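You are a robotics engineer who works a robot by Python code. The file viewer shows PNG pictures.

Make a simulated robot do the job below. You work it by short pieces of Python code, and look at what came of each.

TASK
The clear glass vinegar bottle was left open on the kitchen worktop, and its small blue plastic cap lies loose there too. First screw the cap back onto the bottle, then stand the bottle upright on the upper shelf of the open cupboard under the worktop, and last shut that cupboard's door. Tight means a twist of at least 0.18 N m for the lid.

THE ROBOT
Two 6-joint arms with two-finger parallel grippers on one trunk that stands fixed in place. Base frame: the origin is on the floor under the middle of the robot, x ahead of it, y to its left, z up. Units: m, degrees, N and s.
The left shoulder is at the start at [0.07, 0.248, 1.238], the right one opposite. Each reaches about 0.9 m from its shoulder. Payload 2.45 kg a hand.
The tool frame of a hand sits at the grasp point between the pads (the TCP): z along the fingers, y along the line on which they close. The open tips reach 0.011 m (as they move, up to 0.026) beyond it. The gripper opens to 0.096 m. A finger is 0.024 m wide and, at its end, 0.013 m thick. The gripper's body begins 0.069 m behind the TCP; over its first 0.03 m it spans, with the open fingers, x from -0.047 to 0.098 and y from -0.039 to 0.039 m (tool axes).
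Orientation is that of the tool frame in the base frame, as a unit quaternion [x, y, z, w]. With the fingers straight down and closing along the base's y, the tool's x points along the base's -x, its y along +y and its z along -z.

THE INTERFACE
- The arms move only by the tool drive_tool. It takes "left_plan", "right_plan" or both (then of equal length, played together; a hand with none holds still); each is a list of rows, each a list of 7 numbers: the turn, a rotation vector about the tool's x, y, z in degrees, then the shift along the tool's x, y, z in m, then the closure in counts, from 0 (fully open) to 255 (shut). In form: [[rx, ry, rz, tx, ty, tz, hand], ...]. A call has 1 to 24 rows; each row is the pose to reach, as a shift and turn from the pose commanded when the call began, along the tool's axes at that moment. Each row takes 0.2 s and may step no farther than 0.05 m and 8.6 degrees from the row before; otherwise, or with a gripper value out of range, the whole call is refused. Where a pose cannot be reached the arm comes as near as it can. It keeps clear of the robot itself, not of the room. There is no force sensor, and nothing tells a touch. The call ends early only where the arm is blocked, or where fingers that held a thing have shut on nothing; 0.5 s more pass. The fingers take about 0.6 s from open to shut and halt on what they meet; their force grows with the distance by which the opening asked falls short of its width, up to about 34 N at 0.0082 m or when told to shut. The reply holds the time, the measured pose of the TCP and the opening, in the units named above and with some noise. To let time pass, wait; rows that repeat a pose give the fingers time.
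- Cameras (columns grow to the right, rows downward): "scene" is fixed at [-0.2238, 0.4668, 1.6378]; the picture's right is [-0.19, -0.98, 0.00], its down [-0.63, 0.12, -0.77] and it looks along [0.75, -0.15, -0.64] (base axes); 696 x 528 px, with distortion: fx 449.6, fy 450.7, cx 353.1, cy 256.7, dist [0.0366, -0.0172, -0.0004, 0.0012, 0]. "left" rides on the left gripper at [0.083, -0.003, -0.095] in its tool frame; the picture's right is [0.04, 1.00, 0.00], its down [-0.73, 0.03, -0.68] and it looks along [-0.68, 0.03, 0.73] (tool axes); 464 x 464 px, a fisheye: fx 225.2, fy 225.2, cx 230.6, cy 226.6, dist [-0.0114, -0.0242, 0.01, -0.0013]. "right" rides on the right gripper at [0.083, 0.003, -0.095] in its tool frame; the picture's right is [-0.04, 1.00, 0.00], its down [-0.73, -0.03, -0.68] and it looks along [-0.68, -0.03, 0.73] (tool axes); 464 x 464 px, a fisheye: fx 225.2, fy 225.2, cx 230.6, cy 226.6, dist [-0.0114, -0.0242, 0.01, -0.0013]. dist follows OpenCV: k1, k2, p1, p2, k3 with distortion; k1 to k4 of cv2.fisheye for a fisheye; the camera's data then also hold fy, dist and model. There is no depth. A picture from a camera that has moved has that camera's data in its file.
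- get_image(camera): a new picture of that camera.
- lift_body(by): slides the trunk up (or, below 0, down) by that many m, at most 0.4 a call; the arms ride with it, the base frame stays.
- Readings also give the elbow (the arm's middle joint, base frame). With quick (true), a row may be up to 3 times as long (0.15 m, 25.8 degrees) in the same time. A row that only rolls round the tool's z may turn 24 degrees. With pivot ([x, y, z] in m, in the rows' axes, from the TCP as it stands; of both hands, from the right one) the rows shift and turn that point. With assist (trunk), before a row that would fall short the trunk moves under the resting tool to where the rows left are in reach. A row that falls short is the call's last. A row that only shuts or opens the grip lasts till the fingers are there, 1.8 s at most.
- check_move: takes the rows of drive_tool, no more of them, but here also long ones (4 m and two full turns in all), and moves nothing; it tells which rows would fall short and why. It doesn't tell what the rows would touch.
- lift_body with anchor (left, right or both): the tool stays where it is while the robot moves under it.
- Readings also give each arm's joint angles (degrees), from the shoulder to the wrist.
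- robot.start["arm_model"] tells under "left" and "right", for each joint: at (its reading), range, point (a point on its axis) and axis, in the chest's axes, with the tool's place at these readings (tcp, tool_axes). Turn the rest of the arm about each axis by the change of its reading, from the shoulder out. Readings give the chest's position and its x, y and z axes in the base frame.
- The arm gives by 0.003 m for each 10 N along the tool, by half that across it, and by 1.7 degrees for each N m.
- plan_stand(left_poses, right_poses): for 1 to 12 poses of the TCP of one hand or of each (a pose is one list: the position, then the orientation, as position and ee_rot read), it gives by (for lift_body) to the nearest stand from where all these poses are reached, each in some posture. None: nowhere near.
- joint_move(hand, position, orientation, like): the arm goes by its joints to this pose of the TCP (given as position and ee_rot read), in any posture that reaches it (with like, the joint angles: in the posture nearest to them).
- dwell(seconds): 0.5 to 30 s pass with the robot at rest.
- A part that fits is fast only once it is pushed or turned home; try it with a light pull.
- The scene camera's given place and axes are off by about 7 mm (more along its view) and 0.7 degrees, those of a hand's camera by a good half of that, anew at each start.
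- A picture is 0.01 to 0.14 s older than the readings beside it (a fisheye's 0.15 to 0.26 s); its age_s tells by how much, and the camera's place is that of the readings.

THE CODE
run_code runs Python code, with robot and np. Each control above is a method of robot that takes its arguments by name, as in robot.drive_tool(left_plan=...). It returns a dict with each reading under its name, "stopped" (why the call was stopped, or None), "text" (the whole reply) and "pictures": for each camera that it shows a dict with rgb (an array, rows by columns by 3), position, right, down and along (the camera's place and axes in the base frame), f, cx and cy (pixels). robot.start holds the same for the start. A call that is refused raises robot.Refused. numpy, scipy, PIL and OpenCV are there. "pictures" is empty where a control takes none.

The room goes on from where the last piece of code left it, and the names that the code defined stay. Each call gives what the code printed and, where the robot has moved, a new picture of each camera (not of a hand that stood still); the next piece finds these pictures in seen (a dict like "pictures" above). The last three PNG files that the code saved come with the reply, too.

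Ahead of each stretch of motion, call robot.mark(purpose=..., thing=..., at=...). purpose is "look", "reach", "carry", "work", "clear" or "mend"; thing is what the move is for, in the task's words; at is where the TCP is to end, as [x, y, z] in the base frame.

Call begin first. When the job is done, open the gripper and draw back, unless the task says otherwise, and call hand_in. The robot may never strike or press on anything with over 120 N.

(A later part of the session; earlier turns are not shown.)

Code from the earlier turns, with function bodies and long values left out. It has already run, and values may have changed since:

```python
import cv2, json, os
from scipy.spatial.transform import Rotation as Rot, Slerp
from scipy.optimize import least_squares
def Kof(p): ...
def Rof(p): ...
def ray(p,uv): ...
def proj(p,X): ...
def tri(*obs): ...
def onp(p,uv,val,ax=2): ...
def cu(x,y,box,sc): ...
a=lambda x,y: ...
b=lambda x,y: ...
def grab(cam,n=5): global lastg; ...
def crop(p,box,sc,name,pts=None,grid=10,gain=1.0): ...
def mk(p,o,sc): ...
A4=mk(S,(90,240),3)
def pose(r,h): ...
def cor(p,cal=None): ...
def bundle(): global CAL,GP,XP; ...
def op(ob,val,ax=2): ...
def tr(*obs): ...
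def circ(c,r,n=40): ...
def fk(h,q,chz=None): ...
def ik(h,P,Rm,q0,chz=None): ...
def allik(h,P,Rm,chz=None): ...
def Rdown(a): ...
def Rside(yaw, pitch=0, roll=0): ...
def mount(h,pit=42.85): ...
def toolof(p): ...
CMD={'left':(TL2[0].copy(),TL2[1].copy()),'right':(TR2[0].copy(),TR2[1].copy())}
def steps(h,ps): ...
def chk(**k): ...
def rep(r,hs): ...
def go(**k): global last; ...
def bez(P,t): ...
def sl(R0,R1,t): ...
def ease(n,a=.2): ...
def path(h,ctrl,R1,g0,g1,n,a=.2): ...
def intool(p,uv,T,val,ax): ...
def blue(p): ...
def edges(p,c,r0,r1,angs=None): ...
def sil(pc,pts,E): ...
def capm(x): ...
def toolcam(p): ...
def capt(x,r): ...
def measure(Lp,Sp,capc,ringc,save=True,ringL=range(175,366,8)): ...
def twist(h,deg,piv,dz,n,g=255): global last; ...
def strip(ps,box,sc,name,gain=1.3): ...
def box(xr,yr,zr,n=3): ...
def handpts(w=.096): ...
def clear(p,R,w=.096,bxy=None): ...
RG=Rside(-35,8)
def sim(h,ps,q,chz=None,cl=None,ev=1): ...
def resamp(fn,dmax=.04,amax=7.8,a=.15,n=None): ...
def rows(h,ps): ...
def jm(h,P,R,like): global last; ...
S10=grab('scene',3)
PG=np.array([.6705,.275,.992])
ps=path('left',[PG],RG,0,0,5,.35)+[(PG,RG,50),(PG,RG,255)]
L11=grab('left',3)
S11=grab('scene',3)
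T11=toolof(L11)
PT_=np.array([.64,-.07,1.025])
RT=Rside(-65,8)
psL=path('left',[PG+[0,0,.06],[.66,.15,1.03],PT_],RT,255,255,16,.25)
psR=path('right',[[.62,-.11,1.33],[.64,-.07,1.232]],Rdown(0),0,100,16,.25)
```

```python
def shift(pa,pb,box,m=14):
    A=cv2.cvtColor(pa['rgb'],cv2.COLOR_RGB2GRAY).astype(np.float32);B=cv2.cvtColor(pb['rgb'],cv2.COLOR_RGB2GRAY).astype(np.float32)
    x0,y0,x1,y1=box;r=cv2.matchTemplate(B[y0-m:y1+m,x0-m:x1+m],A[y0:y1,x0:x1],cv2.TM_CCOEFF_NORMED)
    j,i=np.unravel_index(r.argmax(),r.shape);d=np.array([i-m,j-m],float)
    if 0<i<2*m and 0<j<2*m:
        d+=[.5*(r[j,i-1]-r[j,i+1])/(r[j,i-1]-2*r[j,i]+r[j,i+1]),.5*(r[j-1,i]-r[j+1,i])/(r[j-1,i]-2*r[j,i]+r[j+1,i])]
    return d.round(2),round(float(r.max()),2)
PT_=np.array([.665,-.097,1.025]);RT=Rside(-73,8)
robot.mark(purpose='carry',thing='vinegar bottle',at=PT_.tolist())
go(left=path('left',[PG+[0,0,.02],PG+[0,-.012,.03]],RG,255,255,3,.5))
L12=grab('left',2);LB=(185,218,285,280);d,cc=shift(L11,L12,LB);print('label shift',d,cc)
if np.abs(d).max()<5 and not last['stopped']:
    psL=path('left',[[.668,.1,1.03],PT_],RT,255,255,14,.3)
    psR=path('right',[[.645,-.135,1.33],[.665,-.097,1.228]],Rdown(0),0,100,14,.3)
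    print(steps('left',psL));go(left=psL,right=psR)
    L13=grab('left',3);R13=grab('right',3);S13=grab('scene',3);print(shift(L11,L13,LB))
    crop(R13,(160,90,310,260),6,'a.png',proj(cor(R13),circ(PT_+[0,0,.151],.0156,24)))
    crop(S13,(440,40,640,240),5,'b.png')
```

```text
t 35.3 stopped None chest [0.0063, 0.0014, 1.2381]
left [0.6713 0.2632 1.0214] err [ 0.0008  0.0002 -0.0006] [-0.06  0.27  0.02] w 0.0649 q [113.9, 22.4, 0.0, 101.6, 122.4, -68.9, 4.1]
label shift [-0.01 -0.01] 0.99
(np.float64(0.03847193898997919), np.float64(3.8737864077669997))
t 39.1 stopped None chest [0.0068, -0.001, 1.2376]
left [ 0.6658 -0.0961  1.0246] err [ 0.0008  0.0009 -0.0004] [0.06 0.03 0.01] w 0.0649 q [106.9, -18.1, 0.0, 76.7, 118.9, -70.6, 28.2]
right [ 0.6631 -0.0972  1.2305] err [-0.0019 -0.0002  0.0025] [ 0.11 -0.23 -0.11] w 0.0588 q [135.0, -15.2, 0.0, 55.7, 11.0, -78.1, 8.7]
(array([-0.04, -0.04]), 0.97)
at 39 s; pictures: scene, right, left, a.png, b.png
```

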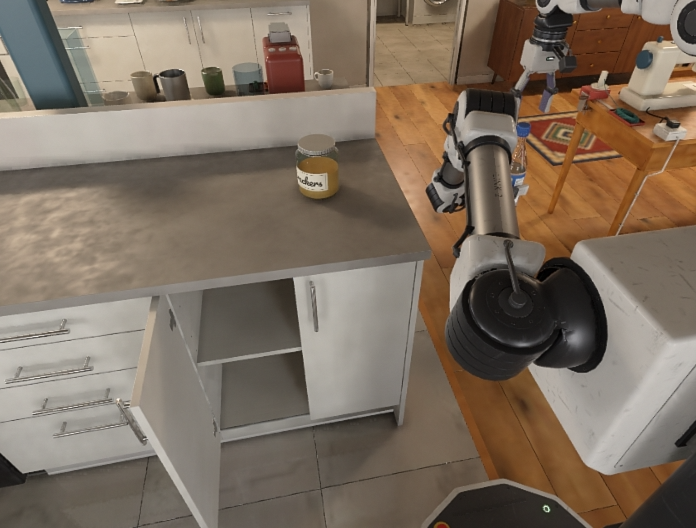

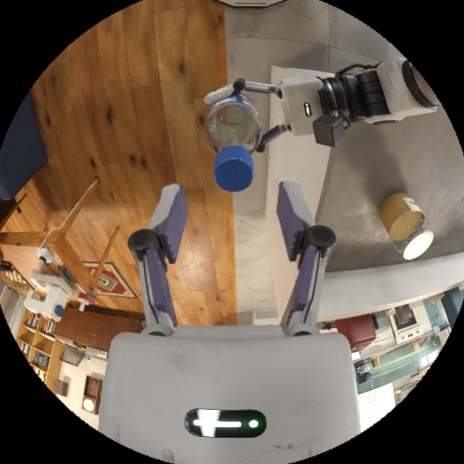

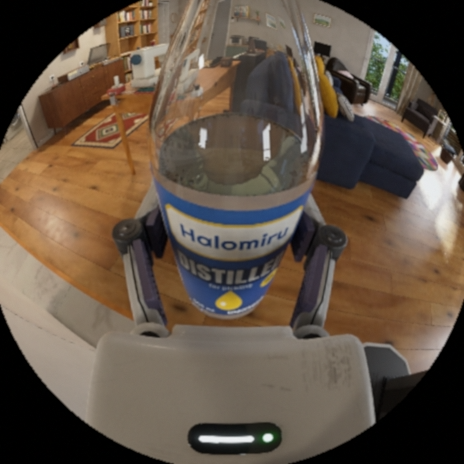

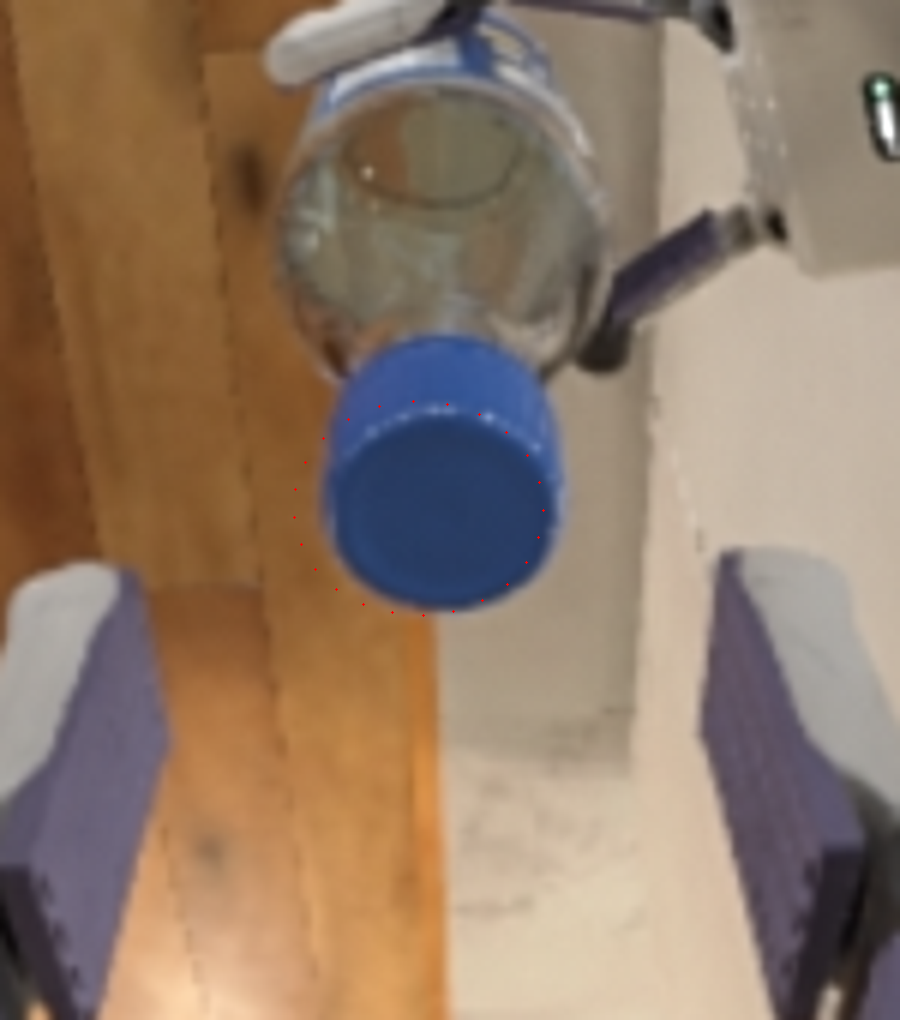

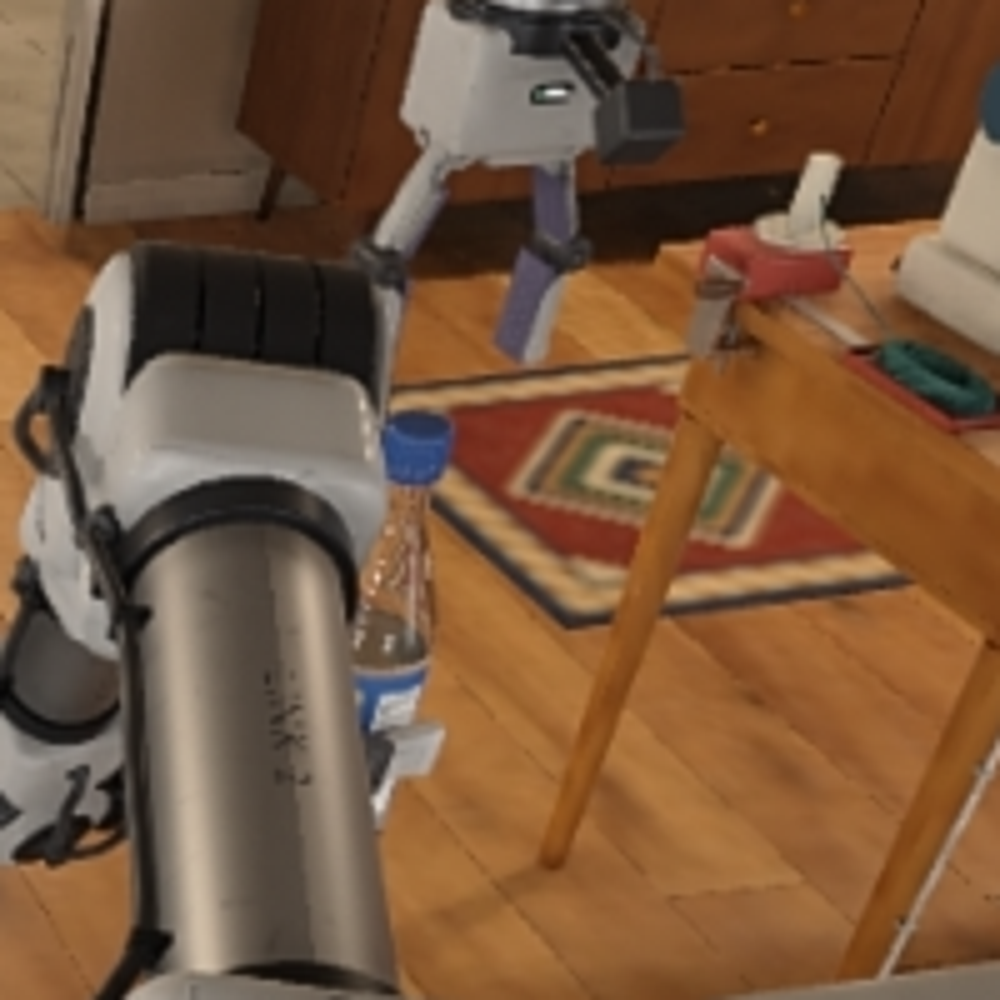

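```python
T13=toolof(R13);r13=mk(R13,(160,90),6);s13=mk(S13,(440,40),5)
X,e=tr(r13(444,510),s13(420,429));print(X,e,'tool',T13[1].T@(X-T13[0]),T13[0])
E=edges(R13,(233.5,168.5),14,28)
for r in (.015,.0156):
    o=least_squares(lambda x:sil(toolcam(R13),capt(x,r),E),[0,0,.05,.02],x_scale=.001,loss='soft_l1',f_scale=.3);print(r,o.x,o.fun.std().round(2))
print([intool(*r13(*uv),T13,y,1) for uv,y in (((137,572),-.0297),((172,745),-.0297),((722,553),.0297),((699,730),.0297))])
print(proj(cor(S13),T13[0]+np.array([[.0117,-.0297,.023],[-.0117,-.0297,.023]])@T13[1].T),s13(521,364)[1],s13(494,343)[1])
```

```text
[ 0.6652 -0.0948  1.173 ] [0.0013 0.0013] tool [-0.0016  0.0006  0.0571] [ 0.6637 -0.0955  1.2301]
0.015 [0.001  0.0016 0.05   0.021 ] 0.16
0.0156 [-0.0023  0.0015  0.0557  0.0218] 0.16
[array([ 0.0113, -0.0297,  0.0227]), array([-0.0122, -0.0297,  0.023 ]), array([0.0124, 0.0297, 0.0215]), array([-0.0118,  0.0297,  0.023 ])]
[[542.7998 111.7321]
 [537.5633 107.4253]] [543.8 112.4] [538.4 108.2]
at 39 s; pictures: none, as the robot has not moved
```

```python
p0,R0=CMD['right'];pg=p0+R0@[-.0018,.0012,.0435]
robot.mark(purpose='reach',thing='blue cap',at=pg.tolist())
ps=path('right',[pg],R0,100,130,4,.4);go(right=ps)
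R14=grab('right',3);S14=grab('scene',3);L14=grab('left',3)
E=edges(R14,(232,198),20,35)
for r in (.015,.0156):
    o=least_squares(lambda x:sil(toolcam(R14),capt(x,r),E),[0,0,.015,.02],x_scale=.001,loss='soft_l1',f_scale=.3);print(r,o.x,o.fun.std().round(2))
crop(R14,(160,110,310,260),6,'a.png',E);crop(S14,(490,90,570,170),10,'b.png')
```

```text
t 40.3 stopped None chest [0.007, -0.0011, 1.2376]
right [ 0.6658 -0.0943  1.1856] err [-0.001   0.0015  0.0011] [ 0.23  0.11 -0.  ] w 0.0488 q [133.0, -15.8, 0.0, 59.6, 11.4, -72.3, 8.3]
0.015 [0.0021 0.0006 0.0091 0.0213] 0.33
0.0156 [-0.0012  0.0005  0.0132  0.0221] 0.33
at 40 s; pictures: scene, right, a.png, b.png
```

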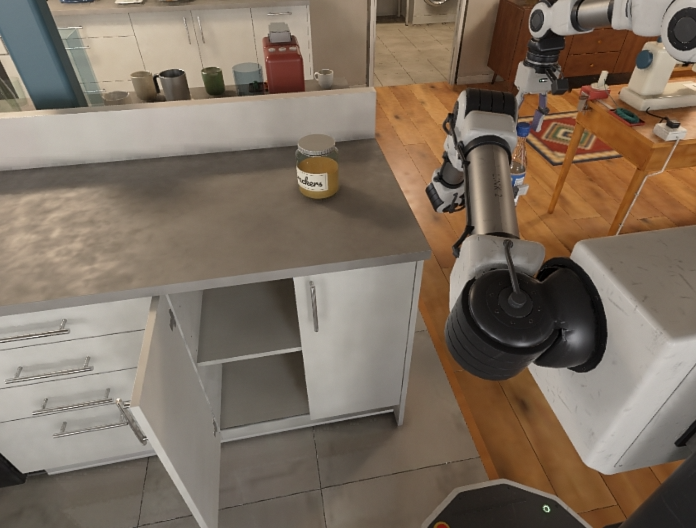

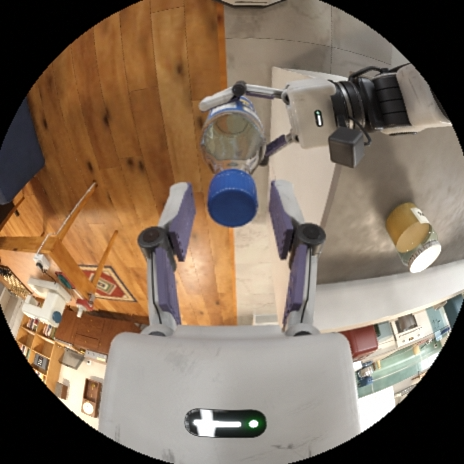

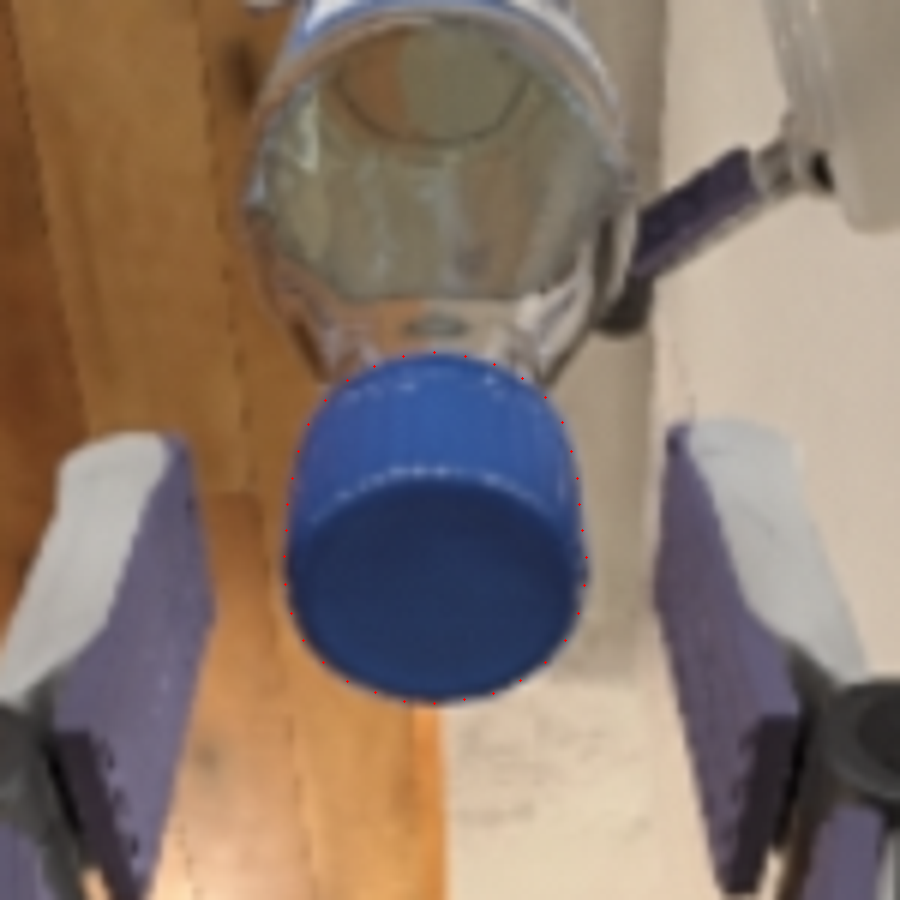

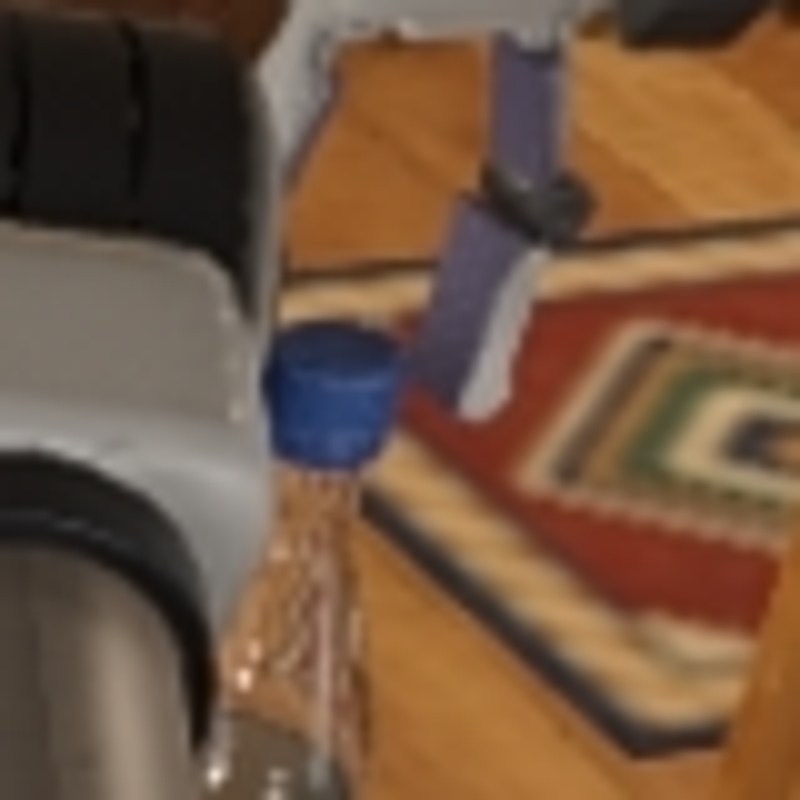

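```python
p0,R0=CMD['right'];pg=p0+R0@[-.001,.0004,.001]
go(right=[(pg,R0,155),(pg,R0,255)])
R15=grab('right',3);L15=grab('left',3)
def camrot(pa,pb,mask):
    A=cv2.cvtColor(pa['rgb'],cv2.COLOR_RGB2GRAY);B=cv2.cvtColor(pb['rgb'],cv2.COLOR_RGB2GRAY)
    B=np.clip(B.astype(float)*A[mask>0].mean()/B[mask>0].mean(),0,255).astype(np.uint8)
    u=cv2.goodFeaturesToTrack(A,200,.02,6,mask=mask);v,st,er=cv2.calcOpticalFlowPyrLK(A,B,u,None,winSize=(15,15),maxLevel=2)
    k=st.ravel()>0;da=np.array([ray(pa,x)[1] for x in u[k,0]]);db=np.array([ray(pa,x)[1] for x in v[k,0]])
    o=least_squares(lambda w:(Rot.from_rotvec(w).apply(db)-da).ravel()*225,np.zeros(3),loss='cauchy',f_scale=.15,x_scale=.001)
    return np.degrees(o.x).round(3),k.sum(),np.median(np.abs(o.fun)).round(2)
MK=np.zeros((464,464),np.uint8);cv2.circle(MK,(231,227),222,255,-1);MK[150:]=0;MK[:,135:338]=0
print('left give on gripping',camrot(L14,L15,MK),shift(L14,L15,LB))
if .028<last['right_grip_width']<.034:
    robot.mark(purpose='work',thing='blue cap',at=pg.tolist())
    twist('right',30,[0,0,0],0,5);rep(last,['left'])
    R16=grab('right',3);L16=grab('left',3)
    print('left give',camrot(L15,L16,MK),shift(L15,L16,LB))
    strip([R15,R16],(185,150,280,240),6,'a.png',1.5)
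```

```text
t 41.0 stopped None chest [0.0071, -0.0012, 1.2376]
right [ 0.6665 -0.0946  1.1872] err [-0.0013  0.0008  0.0037] [ 0.11 -0.23 -0.11] w 0.0318 q [132.9, -15.9, 0.0, 59.7, 11.3, -71.8, 8.4]
left give on gripping (array([-0.022,  0.097, -0.021]), np.int64(98), np.float64(0.03)) (array([ 0.  , -0.06]), 1.0)
t 42.4 stopped None chest [0.007, -0.0009, 1.2376]
right [ 0.6666 -0.0947  1.1877] err [-0.0012  0.0007  0.0042] [-0.19  0.17  1.18] w 0.0312 q [132.6, -15.9, 0.0, 59.1, 11.0, -72.6, 37.3]
t 42.4 stopped None chest [0.007, -0.0009, 1.2376]
left [ 0.6651 -0.0954  1.0258] err [0.0001 0.0016 0.0008] [-0.22 -0.12 -0.87] w 0.0649 q [106.6, -17.8, 0.0, 76.0, 117.9, -71.1, 28.6]
left give (array([-0.368, -0.441, -0.914]), np.int64(107), np.float64(0.05)) (array([-0.01,  0.09]), 0.99)
at 42 s; pictures: scene, right, a.png
```

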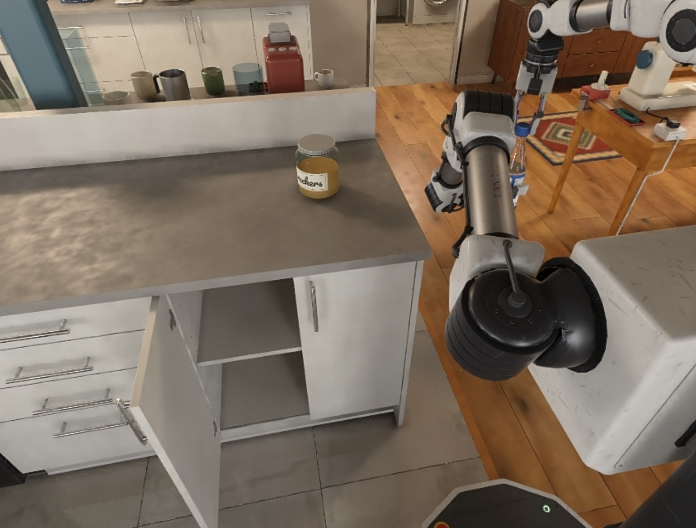

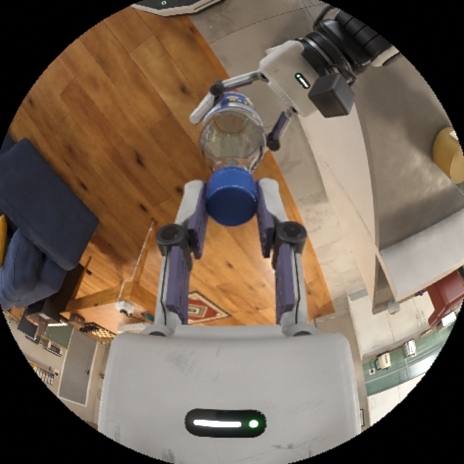

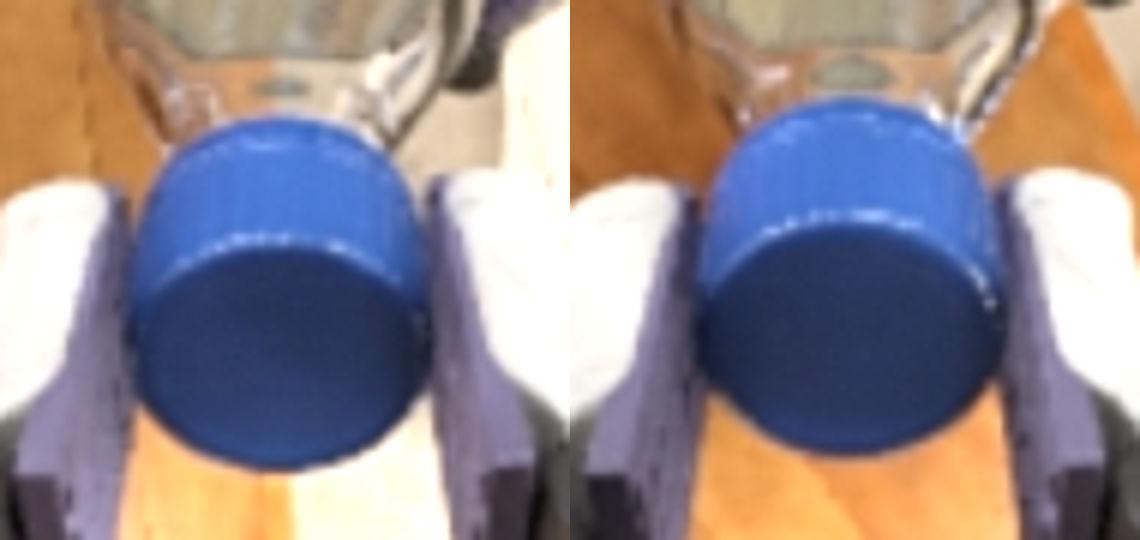

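```python
qL=last['left_joint angles']
PF=np.array([.495,.55,.93]);RF=Rside(5,8)
pL0,RL0=CMD['left']
psC=resamp(lambda t:(bez([pL0,[.50,.12,1.04],[.48,.38,1.04],PF],t),sl(RL0,RF,t),255),dmax=.046,a=.15)
print(len(psC));q=sim('left',psC,qL)
for dz in (-.27,):
    for P in ([.495,.55,.66],[.6,.6,.65],[.735,.615,.64],[.735,.615,.59],[.55,.6,.64]):
        q,e=ik('left',np.array(P),RF,q,1.2376+dz);print(P,q.round(),round(e,4),fk('left',q,1.2376+dz)[2][[3,4,5]].round(2).tolist())
pR0,RR0=CMD['right']
psR=[(pR0,RR0,140),(pR0,RR0,100),(pR0+[0,0,.008],RR0,90),(pR0+[0,0,.03],RR0,80)]
n=len(psC)
for i in range(n):
    t=np.r_[ease(8,.3),np.ones(30)][i];psR.append((bez([pR0+[0,0,.045],pR0+[0,-.01,.09],[.59,-.23,1.27]],t),RR0,round(80*(1-t))))
psL=[(pL0,RL0,255)]*4+psC
chk(left=psL,right=psR)
```

```text
18
0 [ 0.66  -0.09   1.025] 255 [107. -18.  77. 119. -71.  28.]  
1 [ 0.645 -0.07   1.027] 255 [109. -17.  85. 122. -73.  23.]  
2 [ 0.622 -0.034  1.029] 255 [112. -15.  96. 126. -77.  16.]  
3 [0.599 0.005 1.03 ] 255 [114. -11. 105. 128. -80.  10.]  
4 [0.578 0.046 1.032] 255 [115.  -7. 113. 129. -83.   3.]  
5 [0.56  0.088 1.032] 255 [116.  -0. 119. 129. -84.  -3.]  
6 [0.544 0.131 1.031] 255 [116.   8. 124. 127. -84.  -9.]  
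7 [0.53  0.174 1.03 ] 255 [116.  17. 128. 125. -83. -15.]  
8 [0.518 0.219 1.027] 255 [116.  28. 130. 123. -80. -21.]  
9 [0.509 0.263 1.022] 255 [117.  39. 131. 120. -76. -25.]  
10 [0.501 0.308 1.016] 255 [118.  50. 131. 118. -70. -28.]  
11 [0.496 0.352 1.007] 255 [120.  61. 129. 116. -65. -31.]  
12 [0.493 0.397 0.996] 255 [123.  70. 126. 115. -59. -32.]  
13 [0.491 0.44  0.983] 255 [124.  76. 122. 115. -56. -33.]  
14 [0.491 0.483 0.966] 255 [122.  77. 118. 116. -59. -30.]  
15 [0.493 0.521 0.947] 255 [115.  72. 113. 120. -66. -24.]  
16 [0.494 0.543 0.935] 255 [111.  69. 110. 123. -71. -20.]  
17 [0.495 0.55  0.93 ] 255 [109.  68. 108. 124. -73. -19.]  
[0.495, 0.55, 0.66] [109.  68.   0. 108. 125. -73. -19.] 0.0 [[0.22, 0.6, 0.99], [0.25, 0.59, 0.89], [0.29, 0.53, 0.69]]
[0.6, 0.6, 0.65] [ 99.  51.   0.  85. 133. -69.   3.] 0.0 [[0.31, 0.54, 0.98], [0.35, 0.57, 0.89], [0.4, 0.58, 0.68]]
[0.735, 0.615, 0.64] [ 84.  35.   0.  49. 141. -54.  25.] 0.0 [[0.37, 0.47, 0.9], [0.44, 0.52, 0.84], [0.53, 0.6, 0.67]]
[0.735, 0.615, 0.59] [ 71.  32.   0.  34. 145. -52.  30.] 0.0 [[0.36, 0.45, 0.84], [0.43, 0.5, 0.78], [0.53, 0.6, 0.62]]
[0.55, 0.6, 0.64] [100.  57.   0.  91. 129. -73.  -2.] 0.0 [[0.28, 0.56, 0.97], [0.31, 0.59, 0.88], [0.35, 0.58, 0.67]]
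left 22 steps (np.float64(0.04576003016169216), np.float64(5.662418466991314))
right 22 steps (np.float64(0.040449579091180084), np.float64(0.0))
every row is in reach
at 42 s; pictures: scene
```

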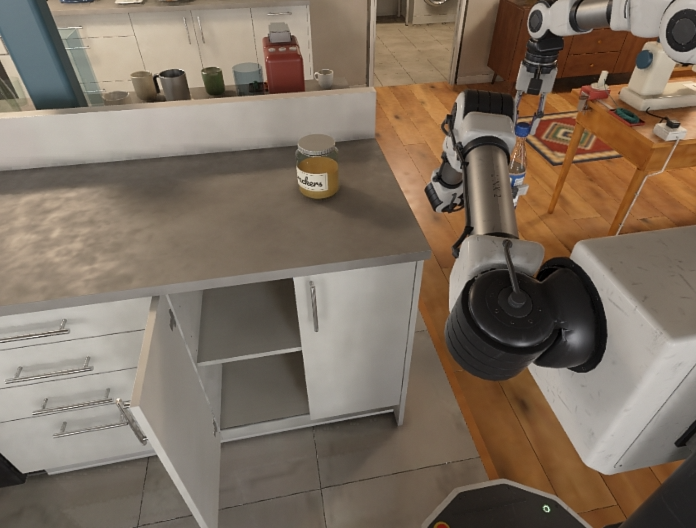

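```python
robot.mark(purpose='clear',thing='blue cap',at=(pR0+[0,0,.045]).tolist())
go(right=psR[:4]+[(pR0+[0,0,.045],RR0,80)])
L17=grab('left',2);R17=grab('right',2);print('left give after release',camrot(L14,L17,MK),shift(L11,L17,LB))
crop(R17,(185,110,280,220),8,'a.png',gain=1.3)
if not last['stopped'] and last['right_grip_width']>.05:
    robot.mark(purpose='carry',thing='vinegar bottle',at=[.735,.615,.62])
    go(left=psC,right=psR[4:])
    L18=grab('left',3);S18=grab('scene',3);print(shift(L11,L18,LB))
    crop(L18,(0,0,464,464),2,'b.png',gain=1.2)
```

```text
t 44.5 stopped None chest [0.0072, -0.0011, 1.2376]
right [ 0.6662 -0.0939  1.2318] err [-0.0016  0.0015  0.0033] [-0.03 -0.11 -0.13] w 0.0654 q [134.3, -15.3, 0.0, 54.1, 10.6, -79.0, 39.1]
left give after release (array([ 0.109, -0.013, -0.116]), np.int64(98), np.float64(0.04)) (array([-0.05, -0.02]), 0.97)
t 49.4 stopped None chest [0.0042, 0.0038, 1.2373]
left [0.4959 0.5504 0.929 ] err [ 0.0009  0.0004 -0.001 ] [ 0.18 -0.04 -0.14] w 0.0649 q [110.2, 69.0, 0.0, 109.1, 123.6, -71.8, -20.1]
right [ 0.5894 -0.2299  1.2717] err [-0.0006  0.0001  0.0017] [-0.28 -0.16 -0.02] w 0.0948 q [151.3, -2.0, 0.0, 80.2, 1.8, -70.6, 30.5]
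(array([-0.27,  0.21]), 0.9)
at 49 s; pictures: scene, right, left, a.png, b.png
```

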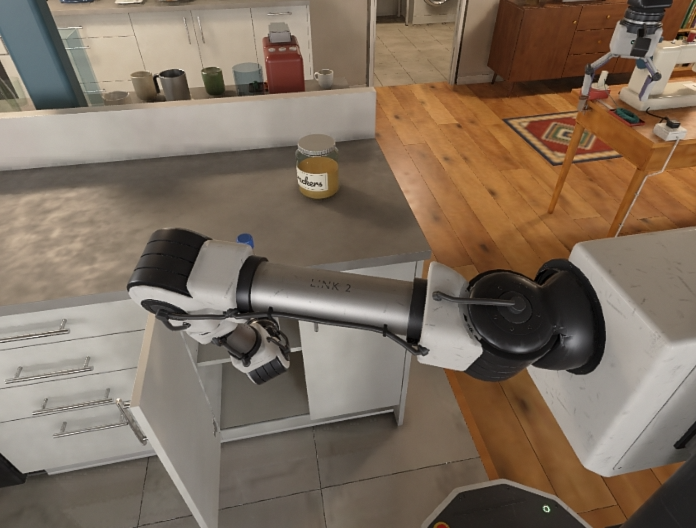

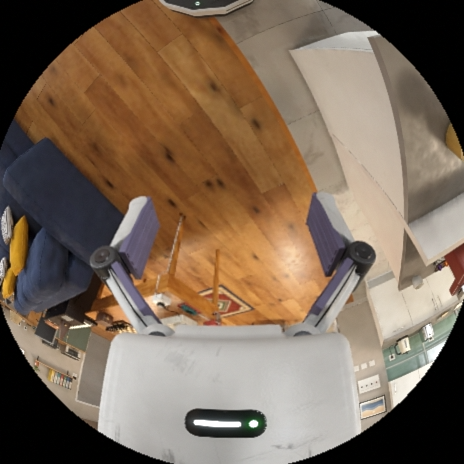

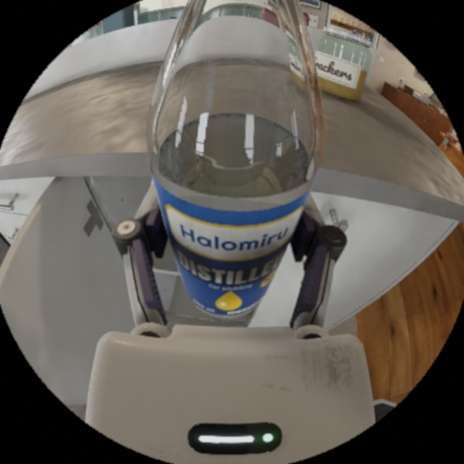

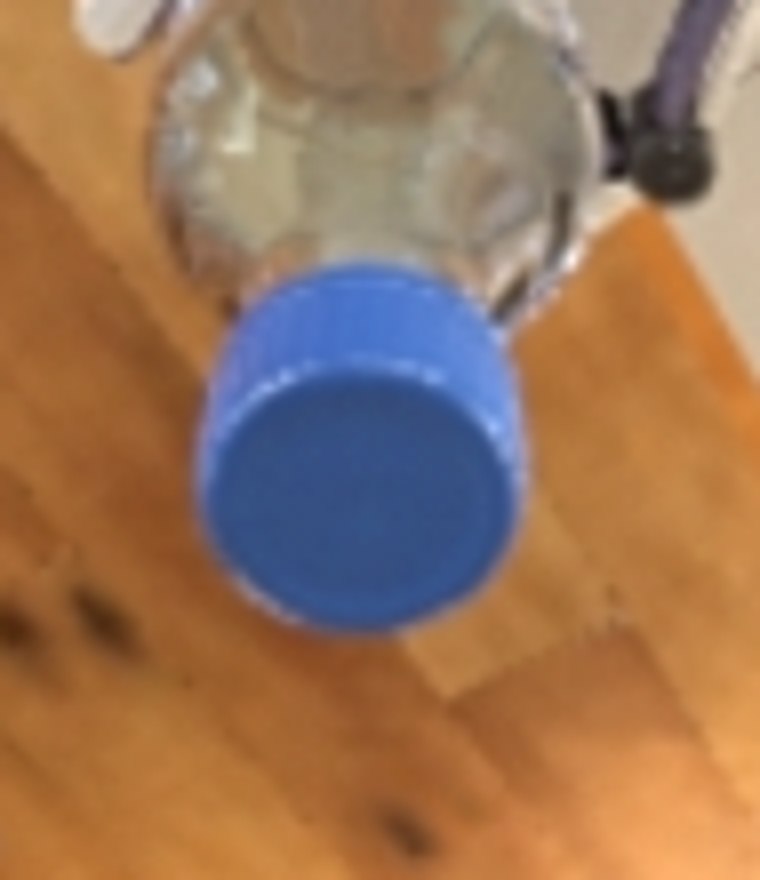

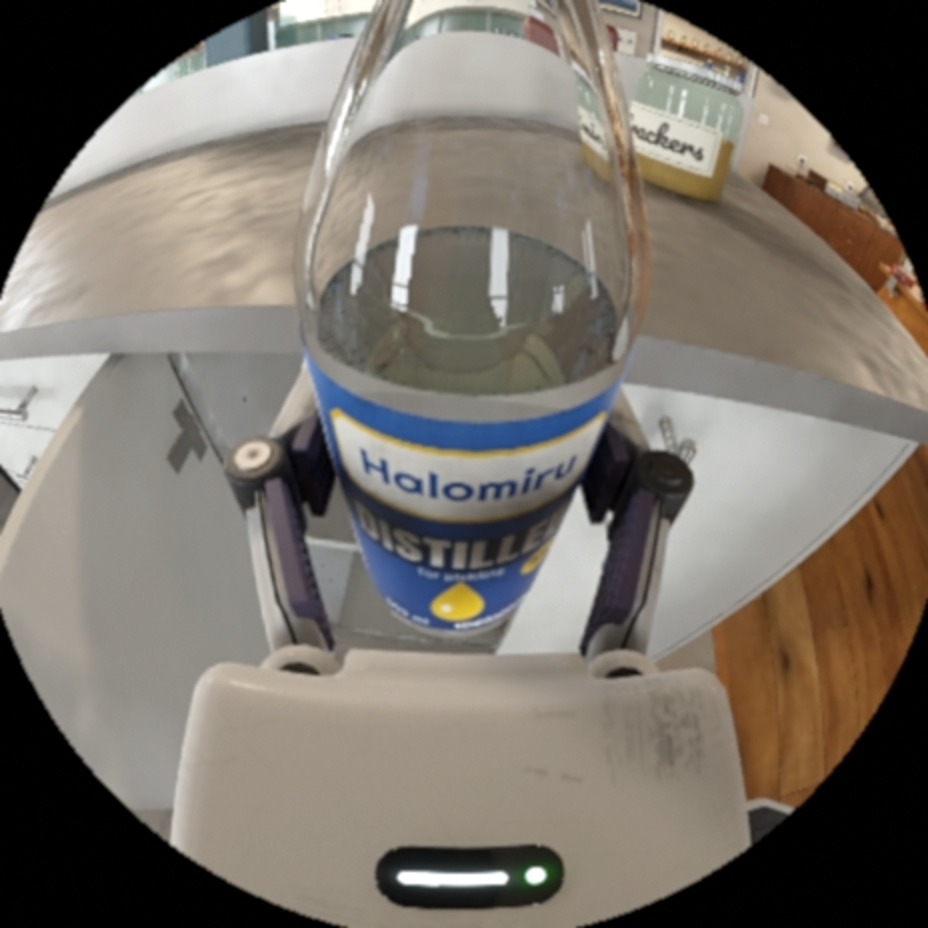

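```python
def xz(*obs):
    A=[];b=[]
    for p,uv in obs:
        o,d=ray(cor(p),uv);n=np.array([-d[2],d[0]]);n/=np.linalg.norm(n);A.append(n);b.append(n@o[[0,2]])
    x=np.linalg.lstsq(np.array(A),np.array(b),rcond=None)[0];return x,np.array(A)@x-b
l18=mk(L18,(0,0),2)
print('shelf edge',xz(l18(330,540),A4(322,369)),'opening free up to',op(l18(230,354),.627,0))
last=robot.lift_body(by=-.27)
for h in CMD: CMD[h]=(CMD[h][0]+[0,0,-.27],CMD[h][1])
rep(last,['left','right'])
L19=grab('left',3);S19=grab('scene',3)
crop(L18,(130,220,230,340),8,'a.png',gain=1.5)
crop(L19,(0,0,464,350),3,'b.png',gain=1.3)
```

```text
shelf edge (array([0.6783, 0.4875]), array([-0.,  0.])) opening free up to [0.627  0.7161 0.8445]
t 53.3 stopped None chest [0.0029, 0.0033, 0.9688]
left [0.4955 0.5503 0.6613] err [0.0005 0.0003 0.0013] [0.03 0.04 0.04] w 0.0649 q [110.3, 69.0, 0.0, 109.0, 123.6, -71.6, -20.0]
right [ 0.5862 -0.2296  1.0032] err [-0.0038  0.0004  0.0032] [-0.28 -0.16 -0.02] w 0.0948 q [151.3, -2.1, 0.0, 80.3, 1.8, -70.6, 30.6]
at 53 s; pictures: scene, right, left, a.png, b.png
```

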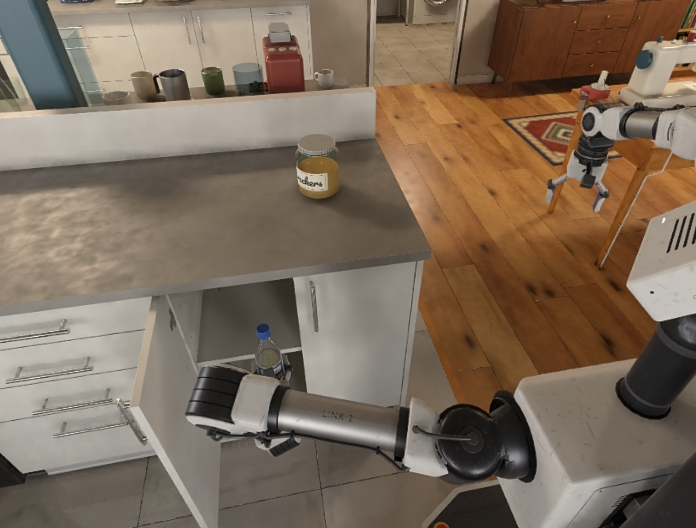

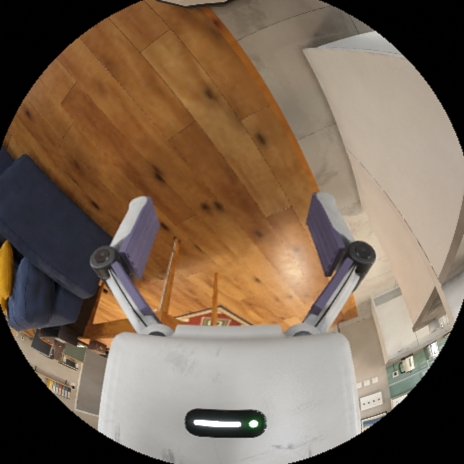

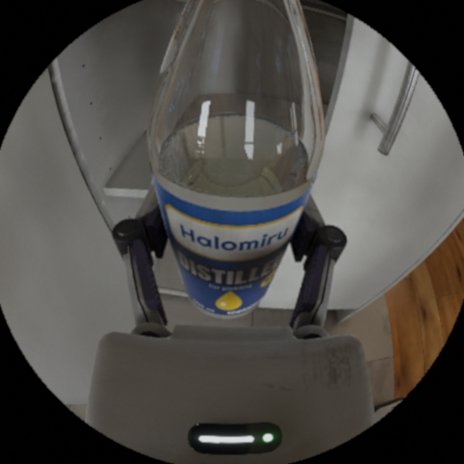

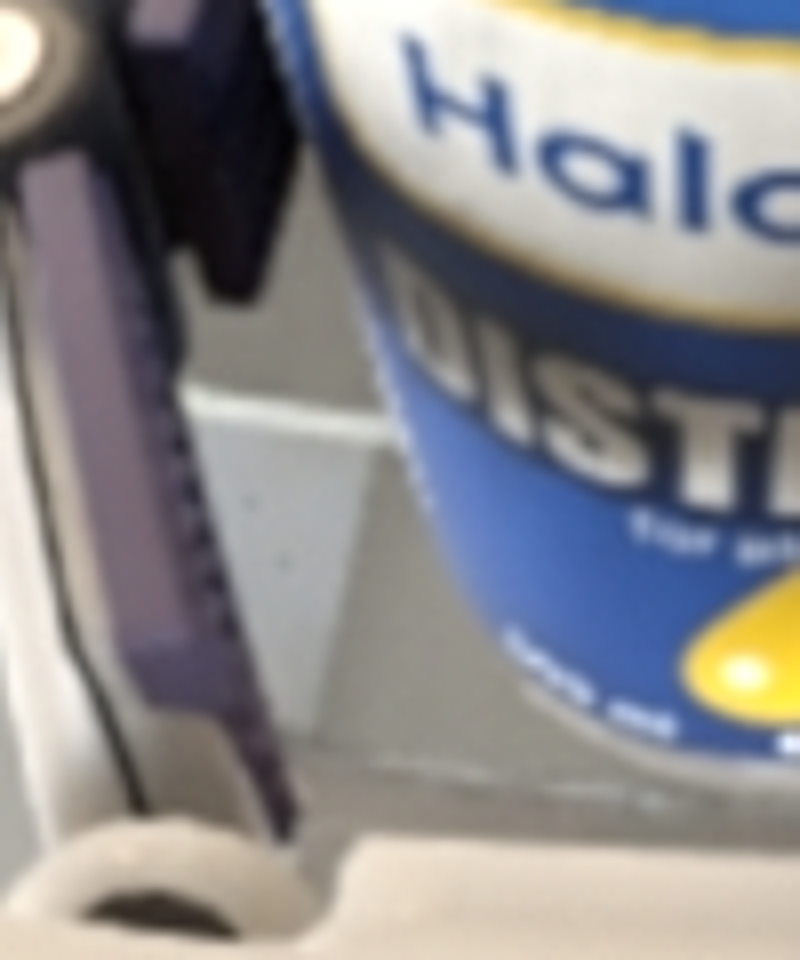

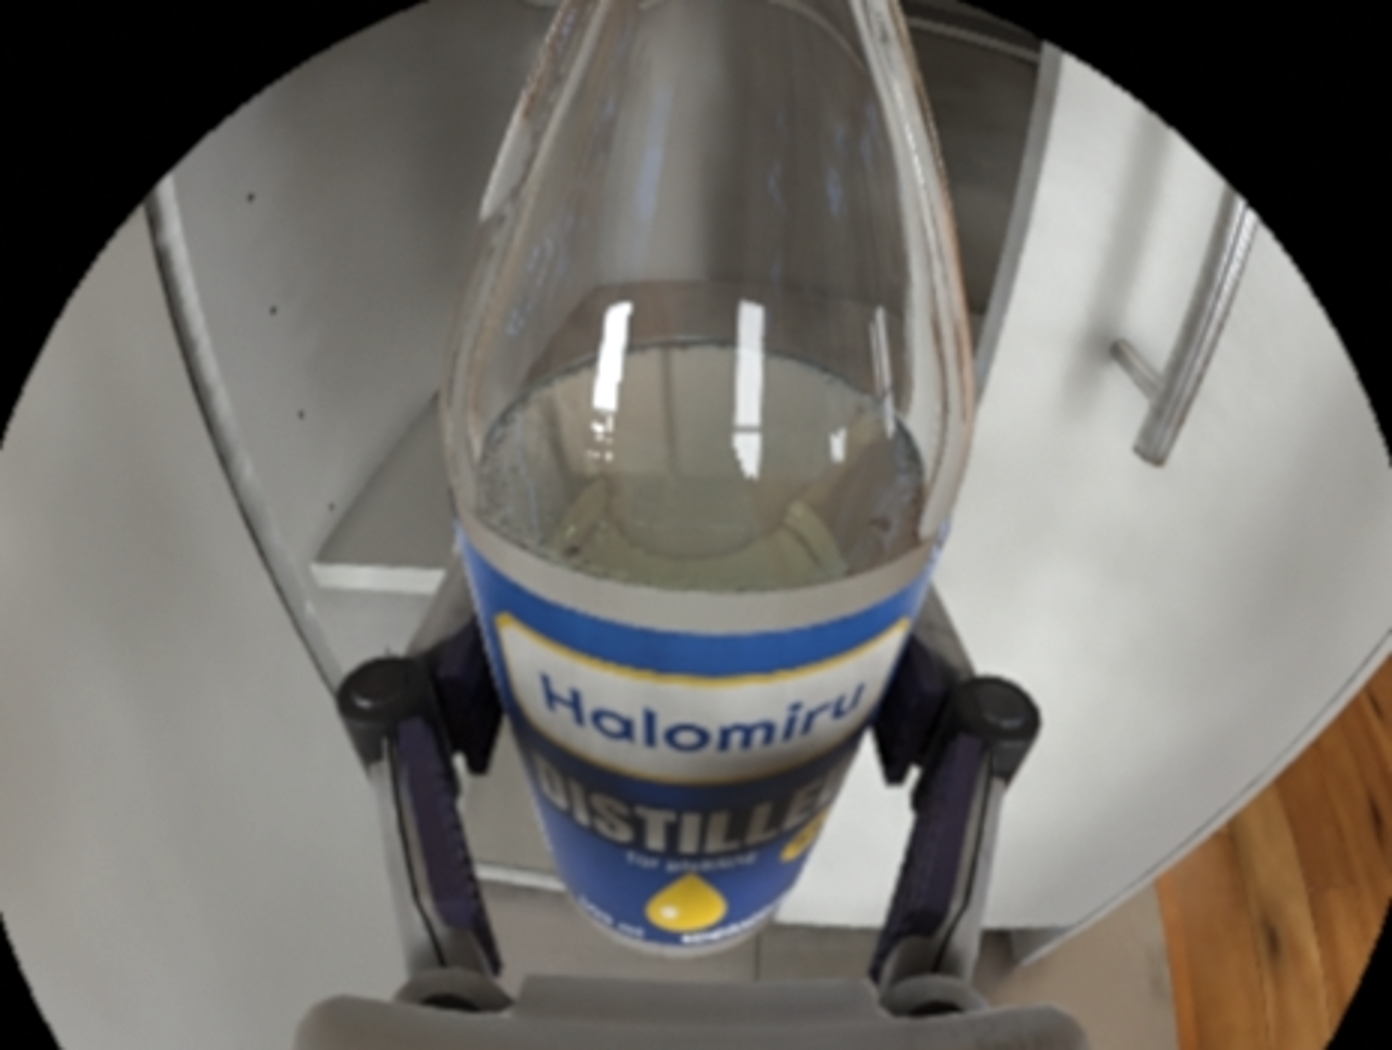

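```python
l19=mk(L19,(0,0),3);l18z=mk(L18,(130,220),8)
print('edge',xz(l18z(290,400),l19(400,568)),xz(l18z(290,400),l19(400,568),A4(400,357)))
print('corner',tr(l19(311,563),A4(322,369)),tr(l19(311,563),A4(322,369),l18z(185,385)))
print('holes',tr(l19(251,197),A4(270,199)),tr(l19(301,414),A4(304,289)),tr(l19(331,507),A4(319,330)),tr(l19(251,197),l18(245,398)))
print('handle bottom',tr(l19(1151,458),A4(680,272)))
for y in (.77,.78,.79): print(y,op(l19(311,563),y,1),op(l19(316,583),y,1),op(l19(436,397),y,1),op(A4(322,369),y,1),op(A4(340,152),y,1))
print('top stuff',op(l19(1030,62),1.15,0),op(l19(1030,62),.14,1),op(l19(540,3),.78,1))
```

```text
edge (array([0.6653, 0.5162]), array([0., 0.])) (array([0.6643, 0.513 ]), array([-0.0023, -0.003 ,  0.0051]))
corner (array([0.65  , 0.7676, 0.5281]), array([0.0028, 0.0028])) (array([0.6552, 0.7617, 0.5249]), array([0.0073, 0.0091, 0.0154]))
holes (array([0.6891, 0.7706, 0.7278]), array([0.0013, 0.0013])) (array([0.6881, 0.7701, 0.6023]), array([0.0016, 0.0016])) (array([0.6887, 0.7706, 0.5384]), array([0.0017, 0.0017])) (array([0.6988, 0.7766, 0.7277]), array([0.0003, 0.0003]))
handle bottom (array([0.5802, 0.419 , 0.6721]), array([0.0013, 0.0013]))
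0.77 [0.6557 0.77   0.5263] [0.6529 0.77   0.5136] [0.852  0.77   0.5235] [0.6524 0.77   0.5208] [0.9573 0.77   0.5174]
0.78 [0.6663 0.78   0.5164] [0.6634 0.78   0.5031] [0.8714 0.78   0.5135] [0.6812 0.78   0.4839] [0.9962 0.78   0.4803]
0.79 [0.6769 0.79   0.5065] [0.6739 0.79   0.4926] [0.8908 0.79   0.5035] [0.7099 0.79   0.447 ] [1.0352 0.79   0.4433]
top stuff [1.15   0.2819 0.8562] [1.5432 0.14   0.9141] [1.2031 0.78   0.8715]
at 53 s; pictures: none, as the robot has not moved
```

```python
RI=Rside(9,8);PI=np.array([.748,.605,.63])
ps=path('left',[[.56,.60,.645],[.68,.605,.645],PI],RI,255,255,11,.3)
sim('left',ps+[(PI-[0,0,.035],RI,255)],last['left_joint angles'],chz=.9688,ev=3)
t=robot.check_move(left_plan=rows('left',ps+[(PI-[0,0,.035],RI,255)]))['text'];print(t)
if t.startswith('every'):
    go(left=ps)
    L20=grab('left',4);S20=grab('scene',4);print(shift(L11,L20,LB))
    crop(L20,(0,0,464,350),3,'a.png',gain=1.5);crop(S20,(170,270,330,400),6,'b.png',gain=1.5)
```

```text
0 [0.499 0.553 0.659] 255 [108.  66. 107. 125. -73. -18.]  
3 [0.567 0.584 0.65 ] 255 [102.  54.  93. 134. -73.  -4.]  
6 [0.674 0.602 0.64 ] 255 [ 92.  40.  71. 144. -64.  11.]  
9 [0.744 0.605 0.631] 255 [ 83.  33.  49. 150. -53.  20.]  
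11 [0.748 0.605 0.595] 255 [ 73.  30.  37. 152. -50.  25.]  
every row is in reach
t 56.4 stopped None chest [0.005, 0.0003, 0.9683]
left [0.7478 0.607  0.6299] err [-0.0002  0.002  -0.0001] [-0.13  0.13 -0.29] w 0.0649 q [83.6, 32.9, 0.0, 50.1, 149.0, -52.9, 20.3]
(array([-0.24,  0.53]), 0.76)
at 56 s; pictures: scene, left, a.png, b.png
```

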